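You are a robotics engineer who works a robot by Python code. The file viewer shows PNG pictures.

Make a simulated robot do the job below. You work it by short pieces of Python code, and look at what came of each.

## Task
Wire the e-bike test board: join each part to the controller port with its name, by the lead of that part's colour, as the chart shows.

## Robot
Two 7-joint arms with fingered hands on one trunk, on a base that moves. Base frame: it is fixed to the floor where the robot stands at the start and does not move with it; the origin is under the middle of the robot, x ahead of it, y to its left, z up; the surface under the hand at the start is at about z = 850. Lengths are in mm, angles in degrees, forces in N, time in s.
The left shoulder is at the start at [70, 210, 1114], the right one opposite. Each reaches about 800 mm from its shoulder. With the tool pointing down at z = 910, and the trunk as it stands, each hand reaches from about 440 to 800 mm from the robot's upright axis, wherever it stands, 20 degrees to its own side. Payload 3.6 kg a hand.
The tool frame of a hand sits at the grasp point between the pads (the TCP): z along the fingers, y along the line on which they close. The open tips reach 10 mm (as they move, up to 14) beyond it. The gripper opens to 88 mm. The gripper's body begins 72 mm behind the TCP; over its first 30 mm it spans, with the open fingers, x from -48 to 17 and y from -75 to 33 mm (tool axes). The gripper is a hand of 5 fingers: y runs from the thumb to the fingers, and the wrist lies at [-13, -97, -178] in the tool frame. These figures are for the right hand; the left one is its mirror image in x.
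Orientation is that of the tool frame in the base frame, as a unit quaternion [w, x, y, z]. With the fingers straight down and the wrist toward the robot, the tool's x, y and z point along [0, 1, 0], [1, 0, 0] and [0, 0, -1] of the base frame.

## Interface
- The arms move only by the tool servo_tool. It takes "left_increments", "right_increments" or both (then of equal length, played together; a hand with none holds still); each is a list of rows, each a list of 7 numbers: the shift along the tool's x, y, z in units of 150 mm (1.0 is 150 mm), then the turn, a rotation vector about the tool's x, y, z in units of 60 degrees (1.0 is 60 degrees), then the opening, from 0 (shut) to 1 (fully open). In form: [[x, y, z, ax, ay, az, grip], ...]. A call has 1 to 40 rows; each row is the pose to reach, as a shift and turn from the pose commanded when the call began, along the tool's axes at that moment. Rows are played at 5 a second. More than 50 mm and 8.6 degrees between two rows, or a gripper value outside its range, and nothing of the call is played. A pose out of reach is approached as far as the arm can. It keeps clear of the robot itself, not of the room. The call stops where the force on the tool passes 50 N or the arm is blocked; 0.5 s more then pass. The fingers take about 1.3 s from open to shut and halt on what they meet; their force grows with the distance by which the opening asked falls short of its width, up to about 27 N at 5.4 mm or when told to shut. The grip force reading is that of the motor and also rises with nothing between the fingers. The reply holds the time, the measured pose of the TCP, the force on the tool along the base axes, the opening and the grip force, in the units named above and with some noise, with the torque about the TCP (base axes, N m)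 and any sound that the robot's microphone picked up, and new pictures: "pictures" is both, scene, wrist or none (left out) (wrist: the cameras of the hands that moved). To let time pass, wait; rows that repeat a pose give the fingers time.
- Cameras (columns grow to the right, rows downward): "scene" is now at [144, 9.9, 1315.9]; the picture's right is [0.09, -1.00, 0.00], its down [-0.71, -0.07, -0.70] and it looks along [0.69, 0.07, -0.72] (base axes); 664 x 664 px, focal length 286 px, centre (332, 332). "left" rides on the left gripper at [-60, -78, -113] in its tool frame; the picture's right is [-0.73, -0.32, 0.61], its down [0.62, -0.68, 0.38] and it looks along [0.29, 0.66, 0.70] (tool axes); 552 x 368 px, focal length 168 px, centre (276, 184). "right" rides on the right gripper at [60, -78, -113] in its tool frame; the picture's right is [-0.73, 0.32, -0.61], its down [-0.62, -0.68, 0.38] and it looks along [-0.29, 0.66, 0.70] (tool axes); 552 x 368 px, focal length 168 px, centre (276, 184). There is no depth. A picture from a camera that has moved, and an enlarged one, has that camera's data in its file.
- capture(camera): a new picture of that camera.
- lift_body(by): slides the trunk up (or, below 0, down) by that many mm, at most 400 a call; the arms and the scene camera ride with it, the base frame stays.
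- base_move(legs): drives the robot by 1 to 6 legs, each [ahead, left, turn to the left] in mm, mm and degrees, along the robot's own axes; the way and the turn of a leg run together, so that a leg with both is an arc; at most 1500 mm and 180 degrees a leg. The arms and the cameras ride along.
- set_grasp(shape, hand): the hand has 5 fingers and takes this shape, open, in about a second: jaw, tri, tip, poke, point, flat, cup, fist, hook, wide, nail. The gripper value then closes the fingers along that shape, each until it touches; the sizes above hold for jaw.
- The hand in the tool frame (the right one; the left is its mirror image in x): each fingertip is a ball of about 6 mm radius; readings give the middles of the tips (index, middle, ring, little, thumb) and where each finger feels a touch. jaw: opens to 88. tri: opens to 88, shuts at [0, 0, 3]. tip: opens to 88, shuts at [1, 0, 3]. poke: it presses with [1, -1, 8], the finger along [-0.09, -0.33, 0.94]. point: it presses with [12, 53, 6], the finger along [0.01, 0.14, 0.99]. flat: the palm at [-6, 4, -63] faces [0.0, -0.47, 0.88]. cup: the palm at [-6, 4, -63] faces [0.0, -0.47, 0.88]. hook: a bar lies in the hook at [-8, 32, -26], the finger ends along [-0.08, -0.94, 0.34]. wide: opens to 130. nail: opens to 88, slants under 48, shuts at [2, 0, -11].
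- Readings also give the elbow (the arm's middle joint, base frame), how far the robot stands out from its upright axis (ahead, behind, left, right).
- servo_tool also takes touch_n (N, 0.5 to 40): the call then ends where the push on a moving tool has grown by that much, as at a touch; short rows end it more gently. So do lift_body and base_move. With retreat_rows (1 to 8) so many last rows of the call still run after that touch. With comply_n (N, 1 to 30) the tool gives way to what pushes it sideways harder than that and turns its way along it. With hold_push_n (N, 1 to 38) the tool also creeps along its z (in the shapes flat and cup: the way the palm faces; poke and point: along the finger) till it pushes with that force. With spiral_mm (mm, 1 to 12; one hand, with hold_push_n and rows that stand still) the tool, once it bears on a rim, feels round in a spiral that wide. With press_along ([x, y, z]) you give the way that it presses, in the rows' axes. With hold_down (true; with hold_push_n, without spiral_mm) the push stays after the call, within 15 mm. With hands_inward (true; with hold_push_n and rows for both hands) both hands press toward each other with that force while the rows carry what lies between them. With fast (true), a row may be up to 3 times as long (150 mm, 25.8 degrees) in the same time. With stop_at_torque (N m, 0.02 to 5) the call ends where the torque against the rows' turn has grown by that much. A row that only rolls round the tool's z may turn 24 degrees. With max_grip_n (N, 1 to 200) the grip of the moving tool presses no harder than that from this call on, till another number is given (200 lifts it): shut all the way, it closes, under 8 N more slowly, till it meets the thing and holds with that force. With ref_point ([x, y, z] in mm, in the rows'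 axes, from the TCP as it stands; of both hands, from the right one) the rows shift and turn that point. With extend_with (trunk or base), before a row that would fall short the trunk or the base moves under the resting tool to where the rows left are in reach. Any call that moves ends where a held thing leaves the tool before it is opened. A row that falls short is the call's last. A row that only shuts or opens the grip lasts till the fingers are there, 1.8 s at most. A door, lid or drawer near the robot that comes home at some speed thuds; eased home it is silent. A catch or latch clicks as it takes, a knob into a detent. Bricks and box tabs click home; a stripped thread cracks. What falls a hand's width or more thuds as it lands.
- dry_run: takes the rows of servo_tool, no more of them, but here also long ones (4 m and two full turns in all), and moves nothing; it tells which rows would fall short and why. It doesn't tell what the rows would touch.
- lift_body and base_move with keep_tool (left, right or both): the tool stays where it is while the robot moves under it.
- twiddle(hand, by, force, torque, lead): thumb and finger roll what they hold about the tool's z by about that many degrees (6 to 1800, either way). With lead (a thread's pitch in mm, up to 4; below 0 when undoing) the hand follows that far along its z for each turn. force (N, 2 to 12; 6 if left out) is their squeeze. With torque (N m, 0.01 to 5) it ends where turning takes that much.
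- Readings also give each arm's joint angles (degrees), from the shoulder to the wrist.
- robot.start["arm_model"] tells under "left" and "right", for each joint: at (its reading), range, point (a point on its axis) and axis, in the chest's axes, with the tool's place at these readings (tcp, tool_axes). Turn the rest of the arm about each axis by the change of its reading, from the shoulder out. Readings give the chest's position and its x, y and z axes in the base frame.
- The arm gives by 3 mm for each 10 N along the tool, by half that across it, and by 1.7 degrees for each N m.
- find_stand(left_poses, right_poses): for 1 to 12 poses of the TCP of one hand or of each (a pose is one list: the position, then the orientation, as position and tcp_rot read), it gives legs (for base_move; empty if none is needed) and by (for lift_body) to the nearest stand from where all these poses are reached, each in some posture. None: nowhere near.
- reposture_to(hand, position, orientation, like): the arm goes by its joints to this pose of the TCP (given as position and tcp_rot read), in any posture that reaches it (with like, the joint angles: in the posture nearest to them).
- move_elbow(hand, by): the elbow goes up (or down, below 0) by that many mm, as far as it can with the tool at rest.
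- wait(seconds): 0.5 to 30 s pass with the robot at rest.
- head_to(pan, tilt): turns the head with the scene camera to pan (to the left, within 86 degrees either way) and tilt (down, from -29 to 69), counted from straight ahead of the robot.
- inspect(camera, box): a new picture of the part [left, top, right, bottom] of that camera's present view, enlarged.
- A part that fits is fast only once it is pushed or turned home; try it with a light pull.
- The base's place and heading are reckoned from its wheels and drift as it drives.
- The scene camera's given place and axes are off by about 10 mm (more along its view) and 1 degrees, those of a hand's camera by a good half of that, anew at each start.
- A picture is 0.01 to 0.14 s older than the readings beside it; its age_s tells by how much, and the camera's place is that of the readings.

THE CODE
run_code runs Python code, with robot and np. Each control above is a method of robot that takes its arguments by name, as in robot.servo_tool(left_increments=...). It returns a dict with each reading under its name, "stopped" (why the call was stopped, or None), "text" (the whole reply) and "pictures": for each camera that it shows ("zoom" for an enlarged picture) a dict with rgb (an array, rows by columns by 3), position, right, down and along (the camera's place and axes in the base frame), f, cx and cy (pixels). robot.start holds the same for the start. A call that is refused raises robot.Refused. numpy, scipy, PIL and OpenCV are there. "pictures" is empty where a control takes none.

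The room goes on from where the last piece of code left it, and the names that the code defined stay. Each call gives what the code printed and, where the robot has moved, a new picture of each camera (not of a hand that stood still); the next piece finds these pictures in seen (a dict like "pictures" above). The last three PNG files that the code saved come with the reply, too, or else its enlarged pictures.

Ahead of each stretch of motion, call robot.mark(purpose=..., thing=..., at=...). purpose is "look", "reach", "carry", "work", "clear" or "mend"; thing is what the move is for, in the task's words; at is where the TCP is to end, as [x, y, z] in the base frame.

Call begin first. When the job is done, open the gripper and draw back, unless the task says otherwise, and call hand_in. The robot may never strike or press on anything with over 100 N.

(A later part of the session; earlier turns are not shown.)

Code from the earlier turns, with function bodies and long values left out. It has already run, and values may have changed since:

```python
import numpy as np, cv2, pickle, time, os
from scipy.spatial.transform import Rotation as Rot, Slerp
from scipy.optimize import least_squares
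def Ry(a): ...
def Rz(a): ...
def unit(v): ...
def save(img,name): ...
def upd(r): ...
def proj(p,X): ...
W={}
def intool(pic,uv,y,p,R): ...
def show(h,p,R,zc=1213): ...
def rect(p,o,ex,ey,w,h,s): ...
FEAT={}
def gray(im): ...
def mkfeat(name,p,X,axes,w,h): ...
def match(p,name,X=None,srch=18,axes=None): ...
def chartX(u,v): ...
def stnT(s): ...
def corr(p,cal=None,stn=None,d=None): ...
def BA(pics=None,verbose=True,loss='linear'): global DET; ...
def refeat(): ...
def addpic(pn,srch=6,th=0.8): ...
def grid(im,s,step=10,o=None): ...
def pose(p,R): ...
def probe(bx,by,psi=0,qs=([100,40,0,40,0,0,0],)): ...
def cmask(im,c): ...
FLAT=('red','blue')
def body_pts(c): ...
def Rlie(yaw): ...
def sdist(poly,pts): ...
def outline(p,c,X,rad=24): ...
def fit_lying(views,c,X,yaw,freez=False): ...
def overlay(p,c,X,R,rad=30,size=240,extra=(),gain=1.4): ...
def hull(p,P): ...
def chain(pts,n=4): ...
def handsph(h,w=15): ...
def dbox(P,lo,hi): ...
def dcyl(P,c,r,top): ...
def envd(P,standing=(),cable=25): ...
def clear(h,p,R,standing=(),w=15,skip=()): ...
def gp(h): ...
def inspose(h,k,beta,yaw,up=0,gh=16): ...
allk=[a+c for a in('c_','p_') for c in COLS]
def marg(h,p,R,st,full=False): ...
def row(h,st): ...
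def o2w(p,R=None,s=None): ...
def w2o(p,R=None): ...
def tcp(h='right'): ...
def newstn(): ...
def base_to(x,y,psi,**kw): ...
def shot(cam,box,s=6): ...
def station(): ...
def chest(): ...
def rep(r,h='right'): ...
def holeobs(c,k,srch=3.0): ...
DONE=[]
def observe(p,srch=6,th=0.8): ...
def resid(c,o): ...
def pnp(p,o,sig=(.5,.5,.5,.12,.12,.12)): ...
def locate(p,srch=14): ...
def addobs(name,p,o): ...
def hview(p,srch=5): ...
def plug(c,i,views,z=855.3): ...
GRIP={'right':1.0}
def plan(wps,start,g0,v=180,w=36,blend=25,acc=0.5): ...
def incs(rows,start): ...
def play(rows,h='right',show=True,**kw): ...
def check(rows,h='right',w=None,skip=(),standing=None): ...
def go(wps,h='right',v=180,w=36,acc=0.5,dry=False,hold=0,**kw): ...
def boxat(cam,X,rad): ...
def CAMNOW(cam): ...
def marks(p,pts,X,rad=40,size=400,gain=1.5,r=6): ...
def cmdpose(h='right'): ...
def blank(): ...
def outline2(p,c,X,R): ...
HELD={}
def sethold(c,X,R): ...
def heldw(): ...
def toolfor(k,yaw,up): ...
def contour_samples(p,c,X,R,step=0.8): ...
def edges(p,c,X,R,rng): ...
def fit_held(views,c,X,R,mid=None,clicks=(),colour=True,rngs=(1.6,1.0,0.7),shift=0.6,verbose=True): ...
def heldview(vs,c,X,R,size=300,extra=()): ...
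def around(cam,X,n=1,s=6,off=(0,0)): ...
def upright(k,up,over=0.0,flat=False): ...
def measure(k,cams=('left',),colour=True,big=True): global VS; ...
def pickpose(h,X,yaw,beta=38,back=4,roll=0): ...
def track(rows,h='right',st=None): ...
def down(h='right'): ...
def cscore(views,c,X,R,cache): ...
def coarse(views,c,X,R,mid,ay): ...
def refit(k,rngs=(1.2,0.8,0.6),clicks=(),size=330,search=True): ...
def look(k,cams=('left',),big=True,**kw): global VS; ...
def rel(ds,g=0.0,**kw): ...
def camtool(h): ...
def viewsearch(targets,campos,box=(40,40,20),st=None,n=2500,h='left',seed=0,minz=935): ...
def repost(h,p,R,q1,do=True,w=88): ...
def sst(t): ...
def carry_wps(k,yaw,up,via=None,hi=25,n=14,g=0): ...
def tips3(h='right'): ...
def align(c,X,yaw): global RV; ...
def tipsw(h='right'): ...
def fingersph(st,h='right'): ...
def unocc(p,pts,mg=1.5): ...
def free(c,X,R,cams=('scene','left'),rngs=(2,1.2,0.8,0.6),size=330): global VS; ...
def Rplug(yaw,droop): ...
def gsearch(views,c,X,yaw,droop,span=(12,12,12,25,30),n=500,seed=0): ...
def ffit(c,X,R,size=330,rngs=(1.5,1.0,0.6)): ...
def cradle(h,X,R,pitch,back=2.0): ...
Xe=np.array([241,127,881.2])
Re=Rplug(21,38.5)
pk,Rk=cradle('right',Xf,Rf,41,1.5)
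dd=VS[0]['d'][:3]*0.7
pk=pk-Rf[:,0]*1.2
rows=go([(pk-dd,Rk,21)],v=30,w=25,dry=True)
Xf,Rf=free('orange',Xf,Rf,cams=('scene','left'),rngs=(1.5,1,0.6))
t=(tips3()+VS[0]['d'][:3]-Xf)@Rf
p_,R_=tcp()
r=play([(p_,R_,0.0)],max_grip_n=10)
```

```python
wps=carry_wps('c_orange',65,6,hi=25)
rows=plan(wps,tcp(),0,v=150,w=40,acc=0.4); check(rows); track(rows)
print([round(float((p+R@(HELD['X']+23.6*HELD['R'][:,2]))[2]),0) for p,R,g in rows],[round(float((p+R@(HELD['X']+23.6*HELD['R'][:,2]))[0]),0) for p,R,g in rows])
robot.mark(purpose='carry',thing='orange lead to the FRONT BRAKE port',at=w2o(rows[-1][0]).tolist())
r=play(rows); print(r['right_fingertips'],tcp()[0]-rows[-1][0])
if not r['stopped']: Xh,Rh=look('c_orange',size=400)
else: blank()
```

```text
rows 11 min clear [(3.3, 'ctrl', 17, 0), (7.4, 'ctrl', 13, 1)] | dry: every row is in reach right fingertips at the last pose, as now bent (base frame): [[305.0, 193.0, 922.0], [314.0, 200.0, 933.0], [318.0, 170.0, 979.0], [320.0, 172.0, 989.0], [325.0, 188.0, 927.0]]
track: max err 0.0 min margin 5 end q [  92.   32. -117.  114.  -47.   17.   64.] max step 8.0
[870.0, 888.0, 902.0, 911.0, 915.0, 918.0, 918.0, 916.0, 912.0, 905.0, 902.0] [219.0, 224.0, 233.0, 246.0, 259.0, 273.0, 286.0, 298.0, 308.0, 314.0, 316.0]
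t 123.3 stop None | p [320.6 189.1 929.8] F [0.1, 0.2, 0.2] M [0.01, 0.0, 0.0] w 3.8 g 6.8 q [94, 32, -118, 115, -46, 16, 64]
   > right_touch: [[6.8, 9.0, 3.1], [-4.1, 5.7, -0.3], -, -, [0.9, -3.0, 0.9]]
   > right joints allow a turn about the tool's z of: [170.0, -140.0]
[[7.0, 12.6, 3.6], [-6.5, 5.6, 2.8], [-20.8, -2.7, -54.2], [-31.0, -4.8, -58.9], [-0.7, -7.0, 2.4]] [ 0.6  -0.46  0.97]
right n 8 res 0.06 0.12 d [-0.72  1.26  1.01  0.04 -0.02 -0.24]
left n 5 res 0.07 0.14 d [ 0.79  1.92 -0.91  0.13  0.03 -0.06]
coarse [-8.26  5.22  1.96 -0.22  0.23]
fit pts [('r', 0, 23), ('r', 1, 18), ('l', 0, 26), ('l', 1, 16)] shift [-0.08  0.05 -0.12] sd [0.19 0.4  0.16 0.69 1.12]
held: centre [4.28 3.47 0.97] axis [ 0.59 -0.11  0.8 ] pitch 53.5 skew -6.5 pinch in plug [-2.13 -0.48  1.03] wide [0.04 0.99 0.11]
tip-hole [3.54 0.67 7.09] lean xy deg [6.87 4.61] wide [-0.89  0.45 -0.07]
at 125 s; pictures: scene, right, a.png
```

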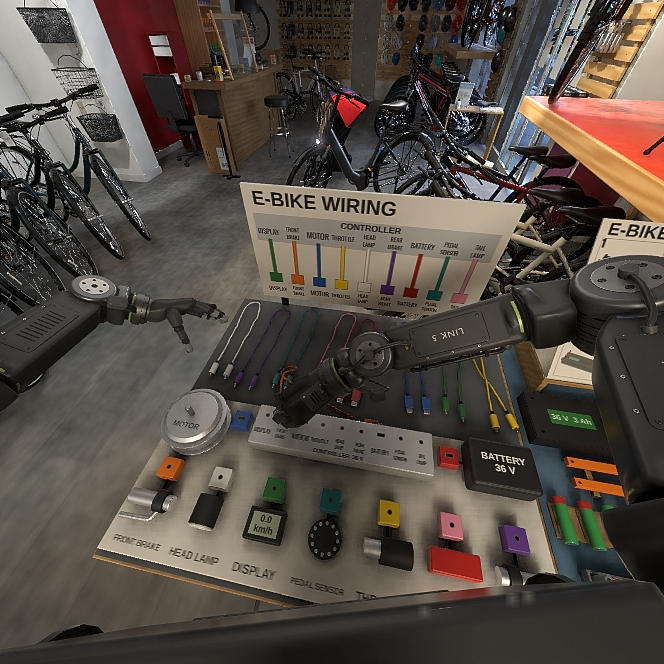

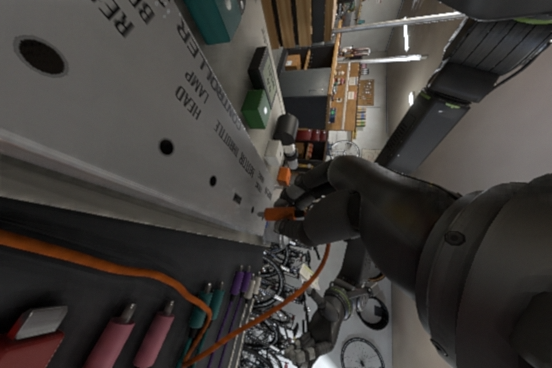

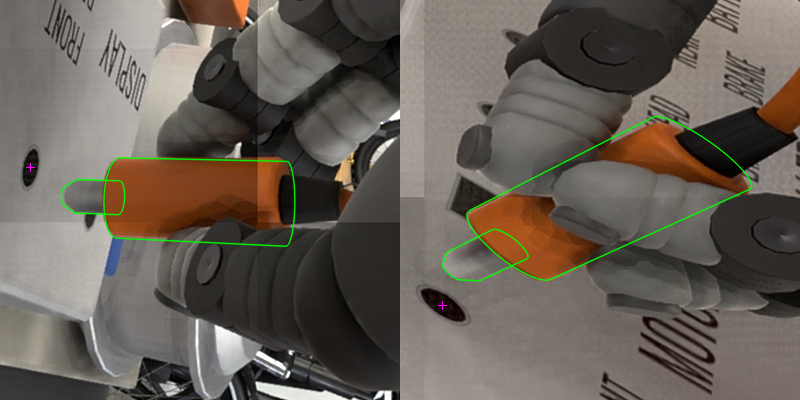

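```python
pt,Rt=upright('c_orange',2.0)
robot.mark(purpose='work',thing='orange plug into the FRONT BRAKE port',at=w2o(pt-[0,0,12]).tolist())
r=go([(pt,Rt,0)],v=30,w=25,acc=0.2); print(r['right_fingertips'],tcp()[0]-pt)
if not r['stopped']: Xh,Rh=look('c_orange',size=400,search=False,rngs=(1.6,1,0.6))
else: blank()
```

```text
t 126.0 stop None | p [319.9 190.7 922.9] F [0.7, 0.1, 0.4] M [-0.01, 0.01, 0.03] w 3.0 g 7.3 q [91, 31, -115, 110, -41, 24, 65]
   > right joints allow a turn about the tool's z of: [140.0, -170.0]
[[6.3, 8.3, 2.6], [-7.2, 5.0, 2.0], [-20.8, -2.7, -54.2], [-31.0, -4.8, -58.9], [0.3, -1.4, 1.4]] [-0.37  0.12 -1.45]
right n 9 res 0.05 0.08 d [-0.22  0.54  0.99  0.01 -0.07 -0.08]
left n 5 res 0.06 0.13 d [ 0.79  1.83 -0.89  0.12  0.03 -0.07]
fit pts [('r', 1, 4), ('l', 1, 4)] shift [-0.02 -0.01  0.02] sd [0.86 1.43 0.39 1.85 4.45]
held: centre [0.97 2.82 1.79] axis [ 0.73 -0.11  0.68] pitch 42.8 skew -6.4 pinch in plug [1.48 0.75 1.77] wide [0.04 0.99 0.12]
tip-hole [-0.18 -1.19  2.18] lean xy deg [-4.48 -9.39] wide [-0.9   0.44 -0.  ]
at 126 s; pictures: scene, right, a.png
```

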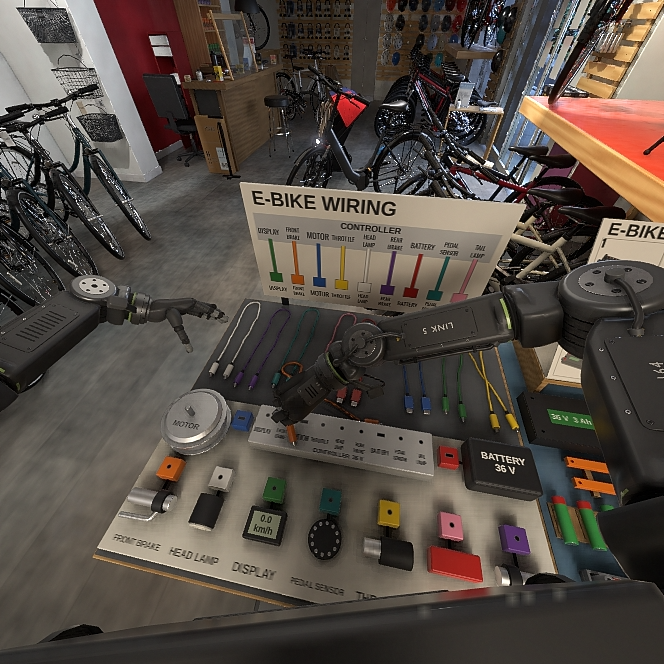

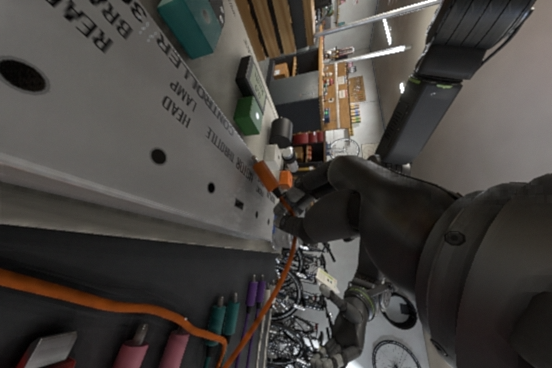

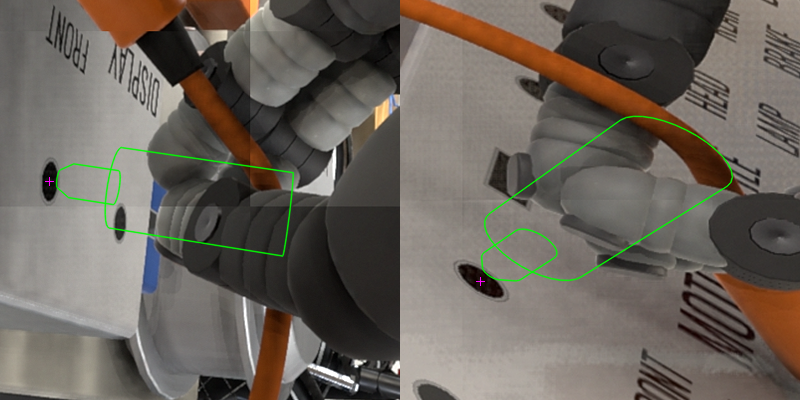

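```python
p_,R_=tcp(); X=np.array([285,150,902.]); yaw=20
pk,Rk=pickpose('right',X,yaw,30,0,0); Rm=Slerp([0,1],Rot.from_matrix([R_,Rk]))
wps=[(p_,R_,25),(p_+[-12,-36,10],R_,35),(pk+[10,-10,70],Rm(0.6).as_matrix(),60),(pk+[0,0,55],Rk,80)]
rows=go(wps,dry=True,w=40); track(rows)
robot.mark(purpose='mend',thing='dropped orange plug',at=w2o(pk).tolist())
r=play(rows,max_grip_n=200)
r=upd(robot.set_grasp(shape='tip',hand='right')); GRIP['right']=1.0; exec(open('lib8.py').read()); 
s14=around('scene',[280,150,900]); o=hview(s14); r14=shot('right',[140,130,324,313],4); o=hview(r14)
vs=[corr(s14),corr(r14)]
X,yaw,e=fit_lying(vs,'orange',np.r_[X[:2],901.6],yaw); print(X,yaw,e)
save(np.hstack([overlay(v,'orange',X,Rlie(yaw),size=300,rad=60) for v in vs]),'a')
```

```text
rows 15 min clear [(16.5, 'ctrl', 0, 0), (16.6, 'ctrl', 0, 1)] | dry: every row is in reach right fingertips at the last pose, as now bent (base frame): [[276.0, 156.0, 961.0], [287.0, 158.0, 954.0], [328.0, 163.0, 997.0], [338.0, 167.0, 995.0], [284.0, 149.0, 959.0]]
track: max err 0.0 min margin 19 end q [ 108.   18. -128.  101.  -17.   43.  127.] max step 7.0
t 129.9 stop None | p [285.3 150.5 958.9] F [-0.4, -0.5, 0.1] M [-0.02, -0.02, 0.0] w 80.3 g 0.0 q [111, 16, -132, 102, -11, 42, 123]
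   > right joints allow a turn about the tool's z of: [50.0, -50.0]
scene n 9 res 0.02 0.06 d [-0.11 -0.09 -0.07 -0.01  0.14 -0.06]
right n 7 res 0.02 0.05 d [-1.34  0.79  0.18  0.02 -0.06  0.  ]
[277.06 118.68 901.6 ] 16.981475882223844 0.6574946885745829
at 131 s; pictures: scene, right, a.png
```

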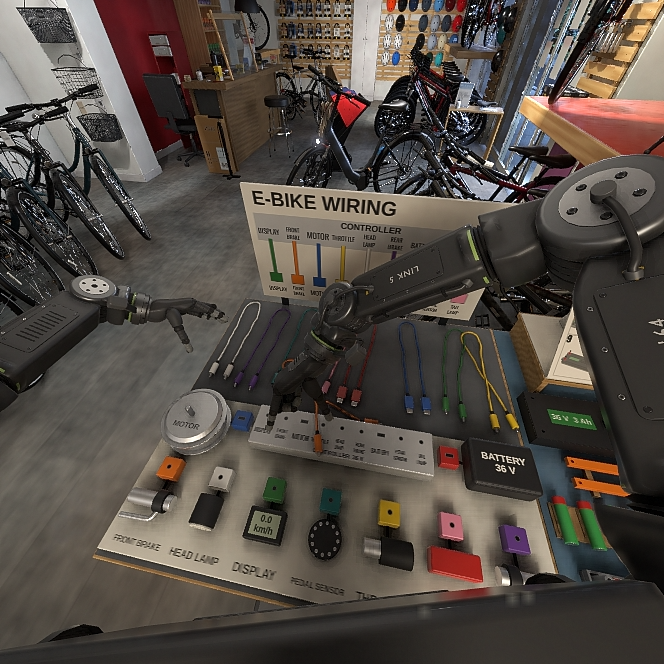

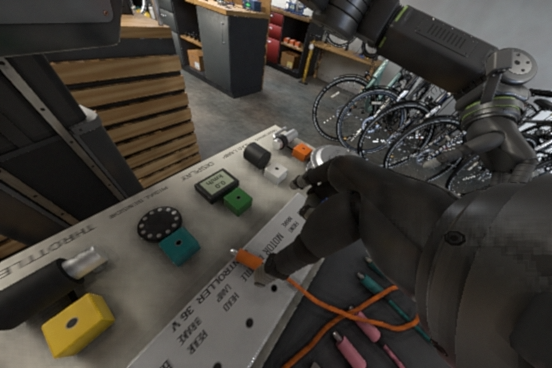

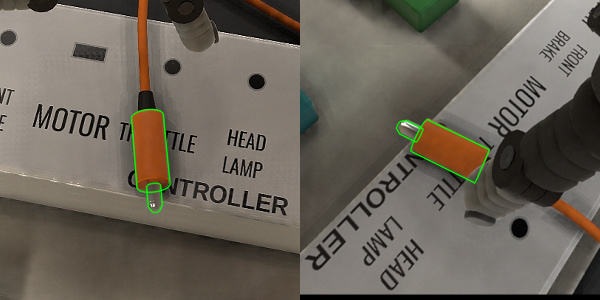

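```python
def lying(c,X,yaw,cams=('scene',),big=True,size=300):
    """lying plug and the true place of the tips"""
    global VS
    rr=shot('right',[215,170,337,262],6)
    if big: rb=shot('right',[0,60,300,330],3); o=hview(rb); rr['d']=rb.get('d',np.zeros(6))
    VS=[corr(rr)]
    for cam in cams:
        p=around(cam,X,2 if cam=='left' else 1); o=hview(p); VS.append(corr(p))
    X2,R2=fit_held(VS,c,X,Rlie(yaw),None,colour=False,rngs=(2,1.2,0.7),shift=0.3,verbose=False); a=R2[:,2]; yaw2=np.degrees(np.arctan2(-a[1],-a[0]))
    T=tipsw()+rr.get('d',np.zeros(6))[:3]; t=(T-X2)@Rlie(yaw2); print('plug',X2,'yaw %.1f droop %.1f'%(yaw2,-np.degrees(np.arcsin(a[2]))),'tips(up,side,fwd)',t.round(1).tolist(),'mid',t.mean(0))
    save(np.hstack([overlay(v,c,X2,R2,size=size,rad=35,extra=T) for v in VS]),'a'); return X2,yaw2,t.mean(0)
pk,Rk=pickpose('right',X+[0,0,2.3],yaw,30,3,1.5)
rows=go([(pk+[0,0,30],Rk,34),(pk+[0,0,9],Rk,22,22)],v=70,dry=True); r=play(rows); print(r['right_fingertips'],tcp()[0]-pk)
X2,yaw2,m=lying('orange',X,yaw)
```

```text
rows 11 min clear [(11.4, 'ctrl', 0, 10), (12.3, 'ctrl', 0, 9)] | dry: every row is in reach right fingertips at the last pose, as now bent (base frame): [[265.0, 168.0, 912.0], [305.0, 127.0, 942.0], [321.0, 129.0, 945.0], [332.0, 131.0, 945.0], [294.0, 74.0, 916.0]]
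t 133.9 stop None | p [281.  122.1 915.7] F [0.9, -1.1, -0.3] M [0.04, -0.01, 0.0] w 22.5 g 0.1 q [108, 19, -136, 106, -13, 36, 121]
   > right joints allow a turn about the tool's z of: [30.0, -60.0]
[[0.6, 16.0, 2.9], [-7.0, -3.3, -40.0], [-21.2, -5.9, -46.5], [-30.4, -6.2, -52.7], [-0.2, -17.8, 2.0]] [-0.47  1.11 10.01]
right n 6 res 0.04 0.05 d [-0.83 -0.26 -0.39  0.03 -0.09 -0.09]
scene n 9 res 0.03 0.07 d [ 0.02  0.01 -0.1  -0.02  0.15 -0.05]
plug [277.37 119.06 902.06] yaw 16.5 droop 0.1 tips(up,side,fwd) [[10.7, 17.8, -1.3], [11.8, -16.0, -2.7]] mid [11.26  0.93 -2.03]
at 134 s; pictures: scene, right, a.png
```

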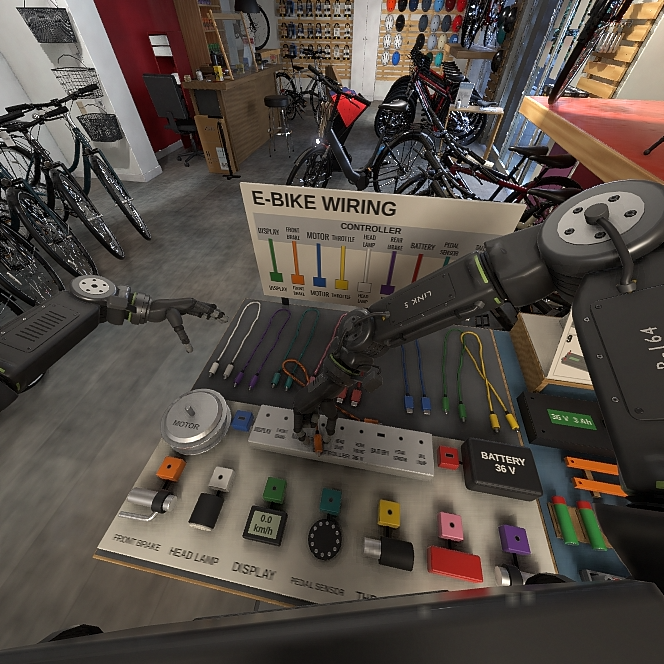

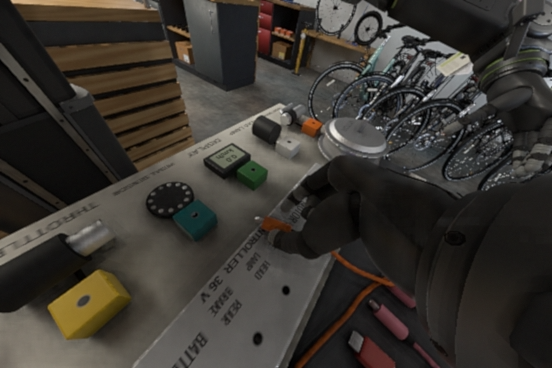

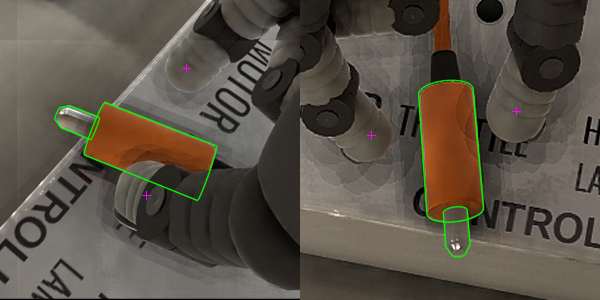

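```python
p_,R_=tcp(); Rl=Rlie(yaw2); d=-Rl[:,1]*m[1]+Rl[:,2]*(-3-m[2]); g=GRIP['right']
r=play([(p_+d+[0,0,-3],R_,g),(p_+d+[0,0,-6.5],R_,g),(p_+d+[0,0,-8.5],R_,g),(p_+d+[0,0,-8.5],R_,g),(p_+d+[0,0,-8.5],R_,g)],hold_push_n=5,press_along=down()); print((tipsw()+VS[0]['d'][:3]-X2)@Rl)
p_,R_=tcp(); G=7/88
r=play([(p_,R_,G)],hold_push_n=5,press_along=down()); print(r['right_fingertips'],(tipsw()+VS[0]['d'][:3]-X2)@Rl)
sethold('orange',X2-VS[0]['d'][:3],Rl); blank()
```

```text
t 135.6 stop None | p [282.8 121.2 906.2] F [1.3, 0.8, 7.7] M [-0.07, -0.03, 0.06] w 20.5 g 0.1 q [106, 19, -136, 105, -13, 36, 120]
   > right_mean force: [-0.1, 0.62, 9.24]
   > right_touch: [[-4.2, 17.3, 9.1], -, -, -, [-4.7, -19.2, 10.3]]
   > right joints allow a turn about the tool's z of: [30.0, -60.0]
[[  1.21  16.45  -2.79]
 [  1.92 -16.94  -3.86]]
t 136.5 stop None | p [283.2 121.8 906.3] F [0.2, -0.6, 2.8] M [-0.06, -0.04, 0.0] w 11.8 g 24.2 q [106, 19, -136, 105, -13, 35, 120]
   > right_touch: [[4.1, 6.7, 2.7], -, -, -, [-0.9, -7.3, 5.4]]
   > right joints allow a turn about the tool's z of: [30.0, -60.0]
[[4.9, 9.9, 3.0], [-7.0, -3.3, -40.0], [-21.6, -6.3, -46.3], [-30.4, -6.2, -52.7], [-0.1, -10.0, 2.4]] [[ 3.51 10.84  0.35]
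 [ 1.93 -9.07 -4.39]]
held: centre [ 2.78 -0.87  6.09] axis [0.87 0.01 0.5 ] pitch 30.1 skew 0.3 pinch in plug [ 2.72  0.88 -2.02] wide [ 0.01  1.   -0.02]
at 137 s; pictures: scene, right, a.png
```

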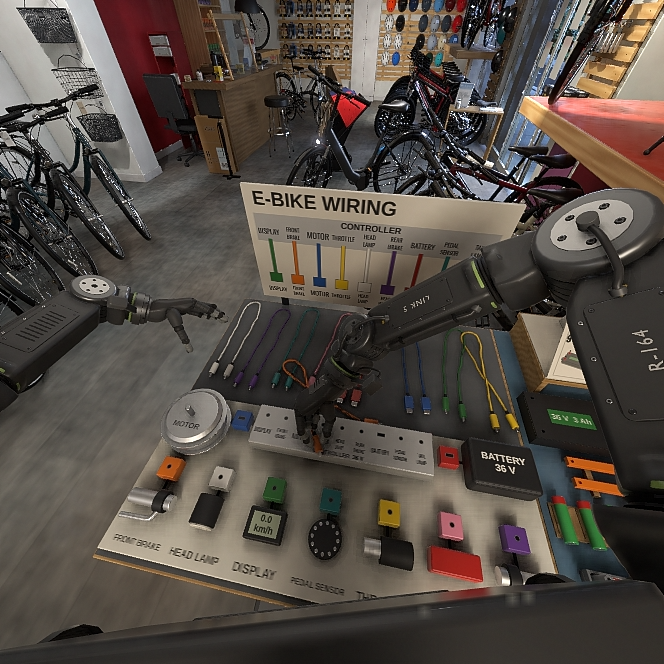

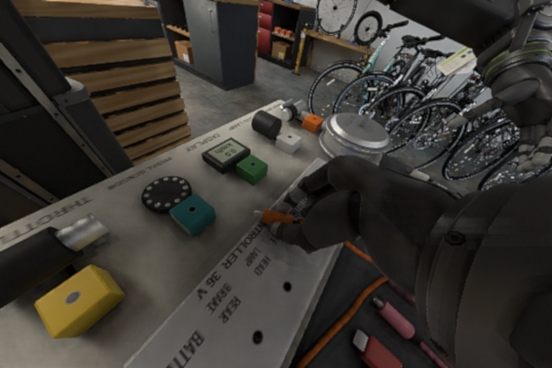

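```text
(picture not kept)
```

```python
p_,R_=tcp(); r=play([(p_+[0,0,1.2],R_,18/88)]); print(r['right_fingertips'])
X2,yaw2,m=lying('orange',X2,yaw2); Rl=Rlie(yaw2)
```

```text
t 137.8 stop None | p [283.1 122.1 906.8] F [0.1, 1.3, 1.7] M [-0.01, 0.01, 0.0] w 20.6 g 0.1 q [106, 19, -136, 105, -13, 35, 120]
   > right_touch: [-, -, -, -, [-7.8, -9.6, 7.4]]
   > right joints allow a turn about the tool's z of: [30.0, -60.0]
[[2.0, 12.2, 2.7], [-7.1, -2.7, -43.9], [-21.0, -5.9, -49.8], [-29.8, -7.4, -54.4], [-3.2, -11.2, 1.1]]
right n 6 res 0.03 0.06 d [-0.21 -0.05  0.32 -0.06 -0.08 -0.08]
scene n 8 res 0.02 0.03 d [-0.03 -0.03 -0.12 -0.02  0.15 -0.06]
plug [277.7  121.14 903.58] yaw 23.7 droop 13.1 tips(up,side,fwd) [[1.9, 11.2, -3.5], [1.3, -12.7, -6.0]] mid [ 1.59 -0.73 -4.71]
at 138 s; pictures: scene, right, a.png
```

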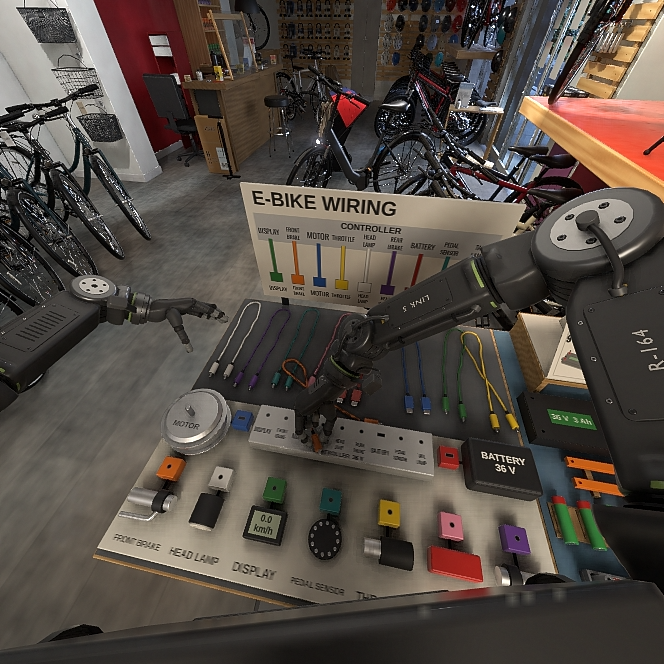

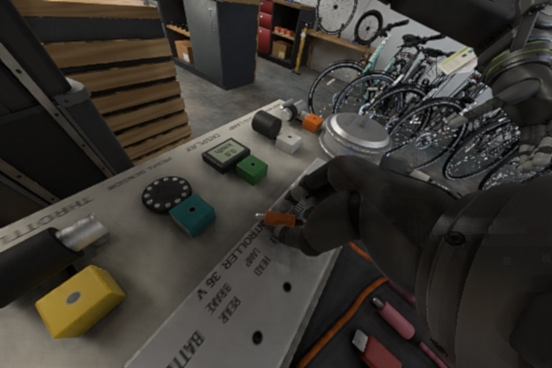

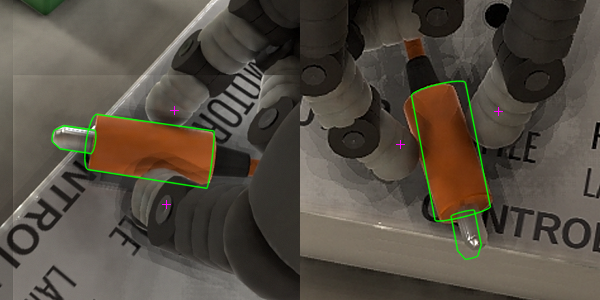

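```python
p_,R_=tcp(); r=play([(p_+[0,0,4],R_,22/88)]*3); print(r['right_fingertips'])
X2,yaw2,m=lying('orange',np.r_[X2[:2],902],27); Rl=Rlie(yaw2)
```

```text
t 138.7 stop None | p [281.5 120.6 909.9] F [-0.4, -0.9, 0.0] M [-0.02, -0.01, 0.04] w 22.0 g 0.0 q [107, 19, -136, 105, -13, 36, 120]
   > right_mean force: [0.13, -0.03, 0.17]
   > right joints allow a turn about the tool's z of: [30.0, -60.0]
[[1.2, 17.2, 4.2], [-7.2, -2.8, -39.7], [-20.9, -5.7, -47.1], [-30.8, -6.9, -52.6], [0.2, -19.3, 2.3]]
right n 6 res 0.02 0.03 d [ 0.06  1.13 -0.57  0.05 -0.11 -0.04]
scene n 9 res 0.02 0.03 d [-0.03 -0.01 -0.06 -0.03  0.15 -0.06]
plug [277.36 122.03 902.17] yaw 26.0 droop 0.2 tips(up,side,fwd) [[3.7, 15.3, -3.2], [5.7, -21.0, 0.8]] mid [ 4.73 -2.82 -1.22]
at 140 s; pictures: scene, right, a.png
```

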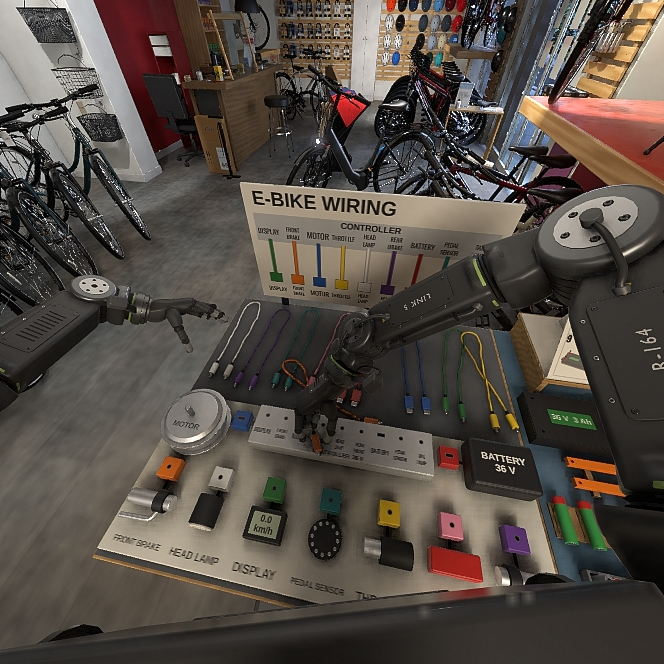

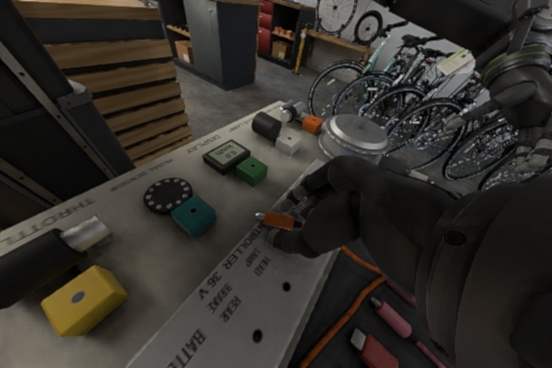

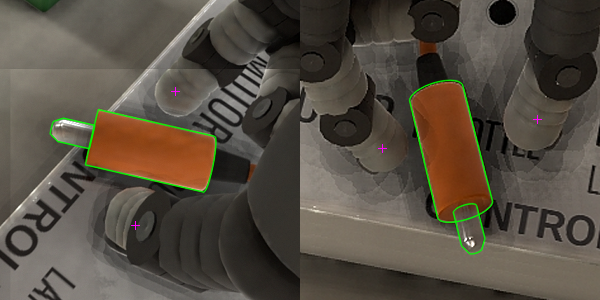

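```python
def seat(X,yaw,m,back=3,push=2,g=18,dyaw=0):
    p_,R_=tcp(); Rl=Rlie(yaw); mid=tipsw().mean(0); Q=Rz(dyaw)
    d=-Rl[:,1]*m[1]+Rl[:,2]*(-back-m[2]); p1=mid+Q@(p_-mid)+d; R1=Q@R_; H=m[0]-2.6
    zs=[max(0,H-3),0.3] if H>4 else [H*0.6,0.3]; zs=([H-2.5] if H>7 else [])+([H*0.45] if H>4 else [H*0.7])+[0.3,0,0]
    r=play([(p1+[0,0,z-H],R1,g/88) for z in zs],hold_push_n=push,press_along=down()); print((tipsw()+VS[0].get('d',np.zeros(6))[:3]-X)@Rl); return r
r=seat(X2,yaw2,m,dyaw=7)
p_,R_=tcp(); G=10.7/88
r=play([(p_,R_,G)],hold_push_n=2,press_along=down()); print(r['right_fingertips'],(tipsw()+VS[0]['d'][:3]-X2)@Rl)
sethold('orange',X2-VS[0]['d'][:3],Rl); blank()
```

```text
t 140.8 stop None | p [282.4 125.1 905.9] F [1.2, 0.1, 1.8] M [0.03, 0.0, 0.0] w 17.5 g 0.1 q [105, 16, -135, 101, -14, 42, 117]
   > right_touch: [[-4.9, 14.3, 8.0], -, -, -, [-5.1, -18.3, 10.1]]
   > right joints allow a turn about the tool's z of: [40.0, -50.0]
[[ -0.19  16.93  -5.05]
 [  0.55 -13.98  -5.05]]
t 142.6 stop None | p [282.2 125.1 905.4] F [-1.2, 0.5, 3.1] M [0.0, 0.02, 0.0] w 14.2 g 17.1 q [105, 16, -135, 101, -14, 42, 117]
   > right_touch: [[-0.8, 7.3, 3.2], -, -, -, [0.5, -4.9, 2.5]]
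   > right joints allow a turn about the tool's z of: [40.0, -50.0]
[[0.8, 10.1, 1.8], [-7.4, -2.0, -48.8], [-21.1, -5.5, -53.4], [-30.4, -6.5, -58.7], [1.6, -9.3, 0.8]] [[ 1.26 11.76 -4.95]
 [ 3.01 -7.58 -4.12]]
held: centre [ 3.94 -1.79  5.45] axis [ 0.86 -0.03  0.51] pitch 30.5 skew -1.9 pinch in plug [ 2.14  2.09 -4.54] wide [ 0.04  1.   -0.  ]
at 143 s; pictures: scene, right, a.png
```

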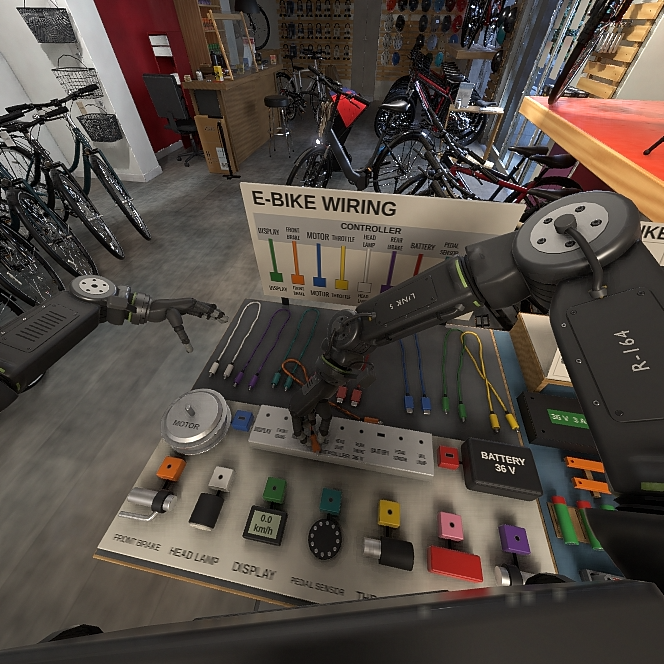

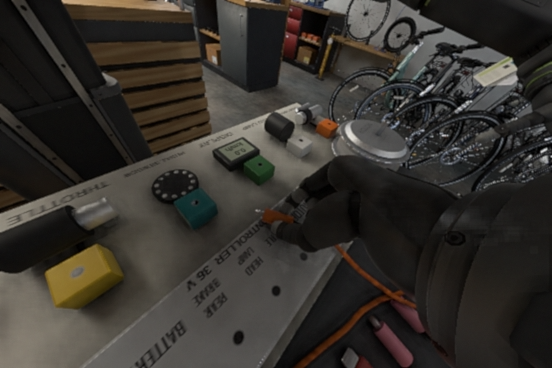

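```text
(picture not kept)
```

```python
HELD['X']=HELD['X']+[0,1.8,0]
wps=carry_wps('c_orange',85,5,hi=20,g=10.7)
rows=plan(wps,tcp(),G,v=200,w=58,acc=0.4); check(rows); track(rows)
print([round(float((p+R@(HELD['X']+23.6*HELD['R'][:,2]))[2]),0) for p,R,g in rows])
robot.mark(purpose='carry',thing='orange lead to the FRONT BRAKE port',at=w2o(rows[-1][0]).tolist())
r=play(rows,fast=True,max_grip_n=6); print(r['right_fingertips'],tcp()[0]-rows[-1][0])
if not r['stopped']: Xh,Rh=look('c_orange',size=400)
else: blank()
```

```text
rows 12 min clear [(8.2, 'ctrl', 0, 0), (18.9, 'ctrl', 0, 1)] | dry: every row is in reach right fingertips at the last pose, as now bent (base frame): [[304.0, 189.0, 929.0], [313.0, 148.0, 961.0], [317.0, 150.0, 976.0], [318.0, 152.0, 986.0], [323.0, 186.0, 929.0]]
track: max err 0.0 min margin 13 end q [ 71.  38. -97. 107. -41.  37.  30.] max step 15.0
[908.0, 917.0, 922.0, 923.0, 922.0, 921.0, 919.0, 916.0, 913.0, 908.0, 903.0, 901.0]
t 146.3 stop None | p [313.5 185.5 930.3] F [0.2, -0.2, 0.7] M [-0.02, 0.0, 0.01] w 14.0 g 6.0 q [74, 38, -100, 108, -38, 35, 28]
   > right_touch: [[0.6, 7.2, 3.1], -, -, -, [-0.2, -5.0, 2.7]]
   > right joints allow a turn about the tool's z of: [160.0, -160.0]
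[[1.9, 11.2, 2.3], [-7.4, -2.0, -48.8], [-20.7, -2.3, -54.7], [-31.7, -4.5, -58.8], [1.1, -10.4, 1.8]] [-2.03 -1.34 -0.29]
few features ['c_blue']
left n 5 res 0.09 0.1 d [ 1.03  2.   -0.75  0.15  0.11 -0.06]
coarse [ 5.61 -3.54 -2.93  0.76 -0.41]
fit pts [('r', 0, 38), ('r', 1, 26), ('l', 0, 41), ('l', 1, 8)] shift [-0.48 -0.12  0.41] sd [0.16 0.33 0.11 0.25 0.65]
held: centre [2.34 0.74 7.72] axis [0.9  0.04 0.44] pitch 26.0 skew 2.3 pinch in plug [ 4.73 -0.09 -3.26] wide [-0.03  1.   -0.04]
tip-hole [-4.21 -0.17  5.08] lean xy deg [-4.49 -4.03] wide [-0.99  0.1   0.07]
at 147 s; pictures: scene, right, a.png
```

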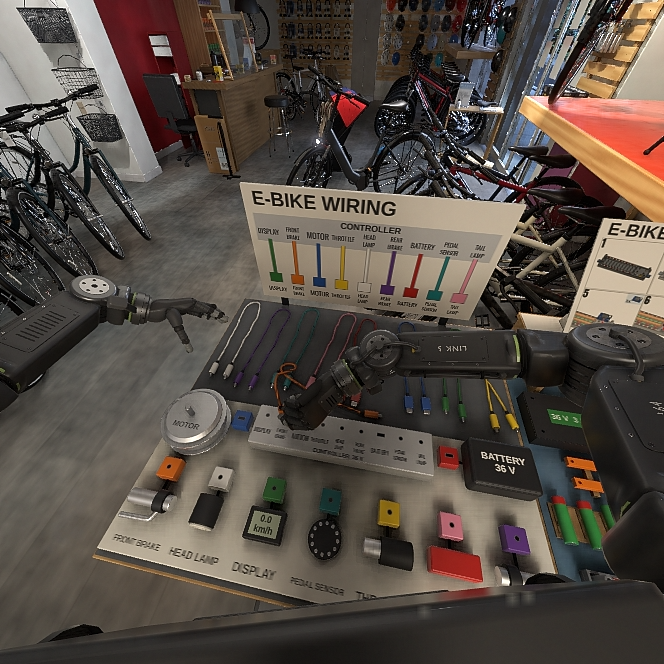

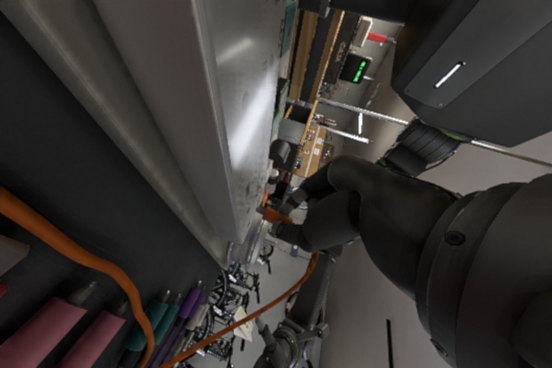

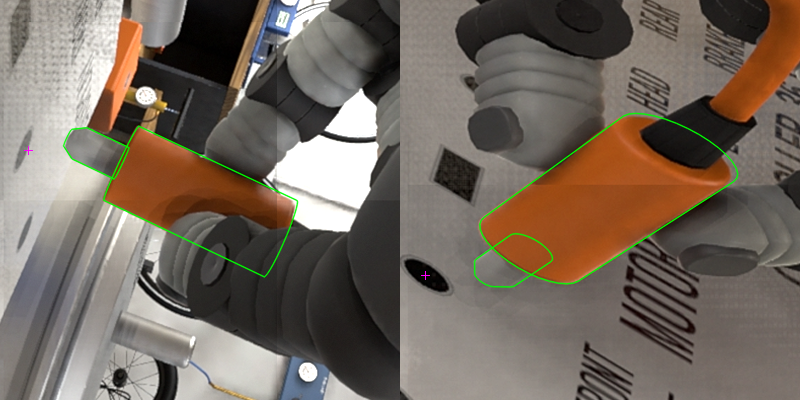

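```python
def holeobs2(c,k,rng=2.5):
    """centre of a socket by matching its projected outline in the picture itself (works at flat angles)"""
    X=W[k]; H,Wd=c['rgb'].shape[:2]; dep=(X-c['position'])@c['along']
    if dep<20 or unit(c['position']-X)[2]<0.06: return None
    u=proj(c,X); kk=c['f']/dep; t=np.linspace(0,2*np.pi,40)
    ring=lambda e:(np.array([[x*(2.7+e),y*(6.4+e),0] for x,y in((-1,-1),(-1,1),(1,1),(1,-1))]) if k[2:] in FLAT else np.c_[(3.2+e)*np.cos(t),(3.2+e)*np.sin(t),0*t])
    a=proj(c,X+ring(0))-u; r=np.ceil(np.abs(a).max(0)+max(4,1.2*kk)).astype(int); sr=int(rng*kk)+2; ui=np.round(u).astype(int)
    if (ui-r-sr<3).any() or ui[0]+r[0]+sr>Wd-4 or ui[1]+r[1]+sr>H-4: return None
    T=np.zeros(((2*r[1]+1)*4,(2*r[0]+1)*4),np.uint8); cv2.fillPoly(T,[np.round(((a+r+0.5)*4-0.5)*16).astype(np.int32)],255,cv2.LINE_8,4)
    T=1-cv2.GaussianBlur(cv2.resize(T.astype(np.float32)/255,None,fx=.25,fy=.25,interpolation=cv2.INTER_AREA),(0,0),0.8)
    im=c['rgb'][ui[1]-r[1]-sr:ui[1]+r[1]+sr+1,ui[0]-r[0]-sr:ui[0]+r[0]+sr+1].astype(np.float32).max(2)
    m=cv2.matchTemplate(im,T,cv2.TM_CCOEFF_NORMED); _,mx,_,(i,j)=cv2.minMaxLoc(m)
    if i in(0,m.shape[1]-1) or j in (0,m.shape[0]-1): return None
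    sub=lambda a,b,c:0.5*(a-c)/(a-2*b+c)
    return ui+np.array([i+sub(*m[j,i-1:i+2])-sr,j+sub(*m[j-1:j+2,i])-sr]),mx
def tie(ps,srch=5,sig=(1,1,1,.15,.15,.15),th=0.75):
    """common pose fix for pictures of one camera at one pose"""
    obs=[]
    for p in ps:
        p['d']=np.zeros(6); c=corr(p); o={}
        for k in FEAT:
            if unit(c['position']-W[k])[2]>0.25 or k[0]=='k':
                m=match(c,k,X=W[k],srch=srch)
                if m and m[1]>0.8: o[k]=m[0]
        for k in allk:
            m=None if k in DONE else holeobs2(c,k,3.5)
            if m and m[1]>th: o[k]=m[0]
        if o: obs.append((p,o))
    if not obs: print('no features'); return np.zeros(6)
    f=lambda d:np.concatenate([resid(corr(p,d=d),o).ravel()/0.12 for p,o in obs]+[d/np.array(sig)])
    d=least_squares(f,np.zeros(6),loss='soft_l1').x; d=least_squares(f,d,loss='cauchy',f_scale=2).x
    for p in ps: p['d']=d.copy()
    e={k:round(float(x),2) for p,o in obs for k,x in zip(o,np.linalg.norm(resid(corr(p),o),axis=1))}
    print(ps[0]['cam'],'tie',d,'n',len(e),'bad',{k:v for k,v in e.items() if v>0.3},[k for k in e if k[0] in 'cp'] if ps[0]['cam']=='right' else ''); return d
def grab(k,cams=('left',),big=True):
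    global VS,RAW
    Xh,Rh=heldw(); rr=shot('right',[200,160,382,280],6); others=[around(cam,Xh,2 if cam=='left' else 1) for cam in cams]
    rb=[shot('right',[0,60,300,330],3)] if big else []; RAW=[rr]+others+rb
    tie([rr]+rb)
    for p in others: tie([p])
    VS=[corr(p) for p in [rr]+others]
def look(k,cams=('left',),big=True,**kw):
    HELD['X0'],HELD['R0']=HELD['X'].copy(),HELD['R'].copy(); grab(k,cams,big); return refit(k,**kw)
Xh,Rh=look('c_orange',size=450,search=False,rngs=(1.5,1,0.6))
```

```text
right tie [-0.07 -0.26  1.03 -0.02  0.02 -0.07] n 2 bad {} ['c_orange', 'c_blue']
left tie [ 0.72  2.54 -0.81  0.08  0.03 -0.03] n 5 bad {} 
fit pts [('r', 0, 36), ('r', 1, 25), ('l', 0, 41), ('l', 1, 8)] shift [-0.18  0.04  0.  ] sd [0.16 0.33 0.1  0.26 0.68]
held: centre [1.42 0.94 7.6 ] axis [0.9  0.04 0.44] pitch 26.1 skew 2.4 pinch in plug [ 5.03 -0.31 -2.39] wide [-0.03  1.   -0.04]
tip-hole [-4.36  0.24  5.94] lean xy deg [-4.54 -3.94] wide [-0.99  0.1   0.07]
at 147 s; pictures: a.png
```

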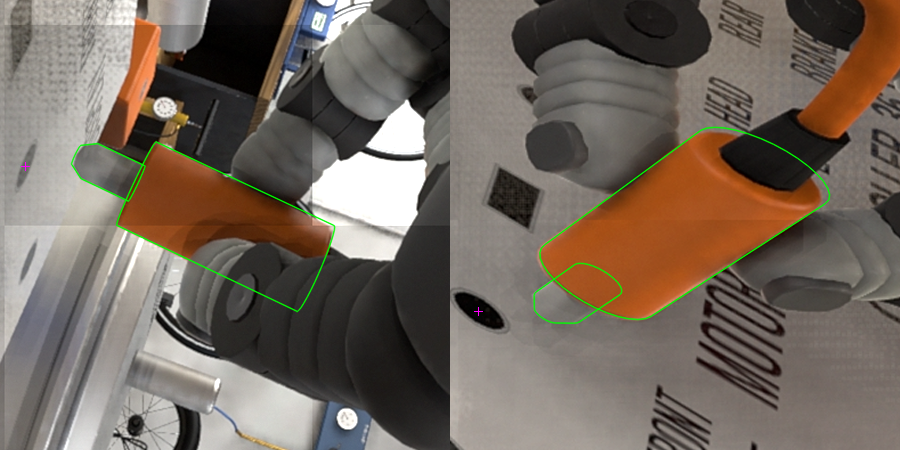

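```python
pt,Rt=upright('c_orange',3.0); g=GRIP['right']
robot.mark(purpose='work',thing='orange plug into the FRONT BRAKE port',at=w2o(pt-[0,0,13]).tolist())
r=play([(pt+[0,0,z],Rt,g) for z in (1,0,-2,-5,-8,-11,-13)],touch_n=3); print(r['right_fingertips'],tcp()[0]-pt)
Xh,Rh=look('c_orange',size=400,search=False,rngs=(1.6,1,0.6))
```

```text
t 148.8 stop stopped in row 7 (right hand): the force on the tool changed by as much as was asked; the commanded pose now lies on the row's line, as far along as the tool got | p [315.9 183.8 920.8] F [-0.6, -0.4, -0.7] M [-0.06, 0.0, -0.01] w 13.9 g 5.9 q [70, 39, -98, 109, -40, 33, 22]
   > right_touch: [[-0.2, 7.0, 3.0], -, -, -, [-1.1, -5.1, 3.3]]
   > right joints allow a turn about the tool's z of: [160.0, -150.0]
   > stopped in row 7 (right hand): the force on the tool changed by as much as was asked; the commanded pose now lies on the row's line, as far along as the tool got
[[1.9, 11.2, 2.3], [-7.4, -2.0, -48.8], [-20.7, -2.3, -54.7], [-31.7, -4.5, -58.8], [-0.1, -8.3, 1.7]] [ 0.28  0.49 -6.28]
right tie [ 0.17  0.24  0.46  0.02  0.01 -0.01] n 1 bad {} ['c_yellow']
left tie [ 0.56  2.03 -0.94  0.09 -0.01 -0.04] n 2 bad {} 
fit pts [('r', 0, 40), ('r', 1, 19), ('l', 0, 43), ('l', 1, 13)] shift [-0.2  -0.14  0.17] sd [0.16 0.33 0.11 0.27 0.5 ]
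held: centre [1.25 0.79 7.65] axis [0.93 0.05 0.37] pitch 22.0 skew 2.9 pinch in plug [ 5.09  0.91 -2.41] wide [-0.04  1.   -0.04]
tip-hole [-0.05 -1.07 -3.09] lean xy deg [-1.16 -4.04] wide [-1.    0.1   0.01]
at 149 s; pictures: scene, right, a.png
```

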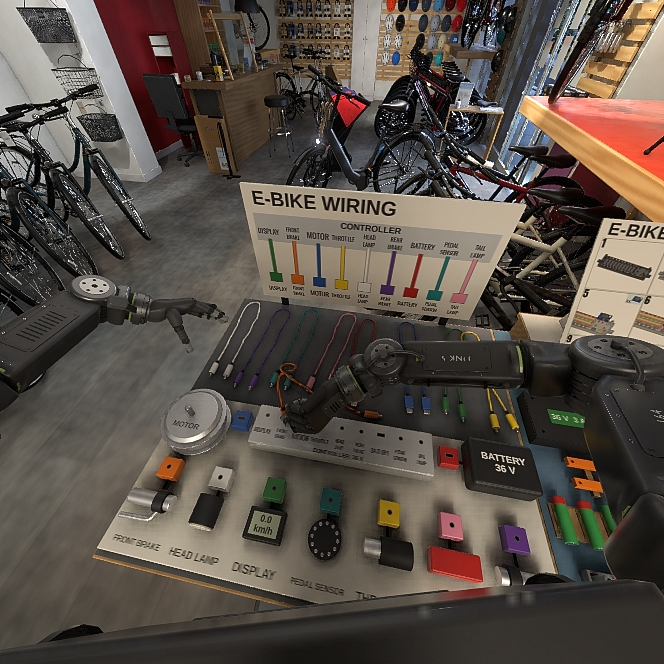

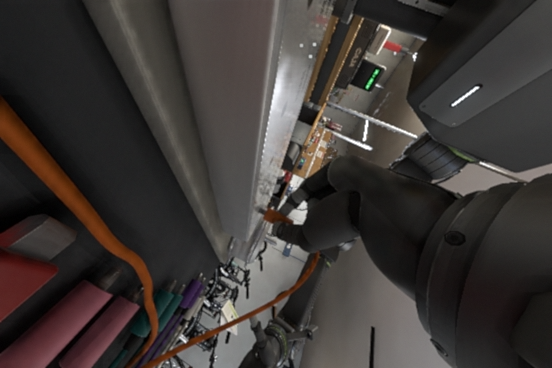

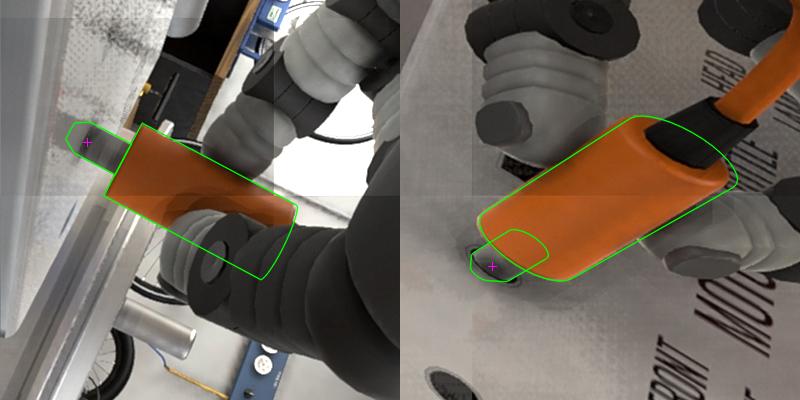

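```python
p0=tcp()[0]
r=rel([[0,0.3,z] for z in (-2,-4,-6,-7.5,-7.5)],g=GRIP['right'],hold_push_n=6,press_along=down(),max_grip_n=8); print(r['right_fingertips'],tcp()[0]-p0)
Xh,Rh=look('c_orange',size=400,search=False,rngs=(2.5,1.6,1,0.6))
```

```text
t 150.4 stop stopped in row 5 (right hand): the held thing left the tool; the commanded pose is now the measured one | p [317.5 184.9 913.7] F [-0.3, -0.2, 0.2] M [0.04, 0.03, 0.0] w 9.3 g 0.1 q [69, 39, -98, 108, -41, 34, 21]
   > right joints allow a turn about the tool's z of: [160.0, -140.0]
   > stopped in row 5 (right hand): the held thing left the tool; the commanded pose is now the measured one
[[-0.1, 11.1, 4.0], [-7.0, -3.1, -39.8], [-21.0, -5.9, -47.3], [-29.9, -6.9, -51.8], [0.1, -11.8, 1.7]] [ 1.6  1.1 -7.1]
no features
left tie [ 0.18  1.45 -0.72  0.21  0.01  0.03] n 3 bad {} 
fit pts [('r', 0, 17), ('r', 1, 9), ('l', 1, 6)] shift [ 0.05  0.06 -0.11] sd [0.35 0.67 0.23 1.28 2.12]
held: centre [1.12 0.35 3.96] axis [0.74 0.16 0.65] pitch 41.5 skew 9.2 pinch in plug [ 0.08 -0.44 -1.66] wide [-0.13  0.99 -0.1 ]
tip-hole [-0.12  4.85 -7.49] lean xy deg [-5.17 15.85] wide [-0.99  0.08  0.12]
at 151 s; pictures: scene, right, a.png
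```

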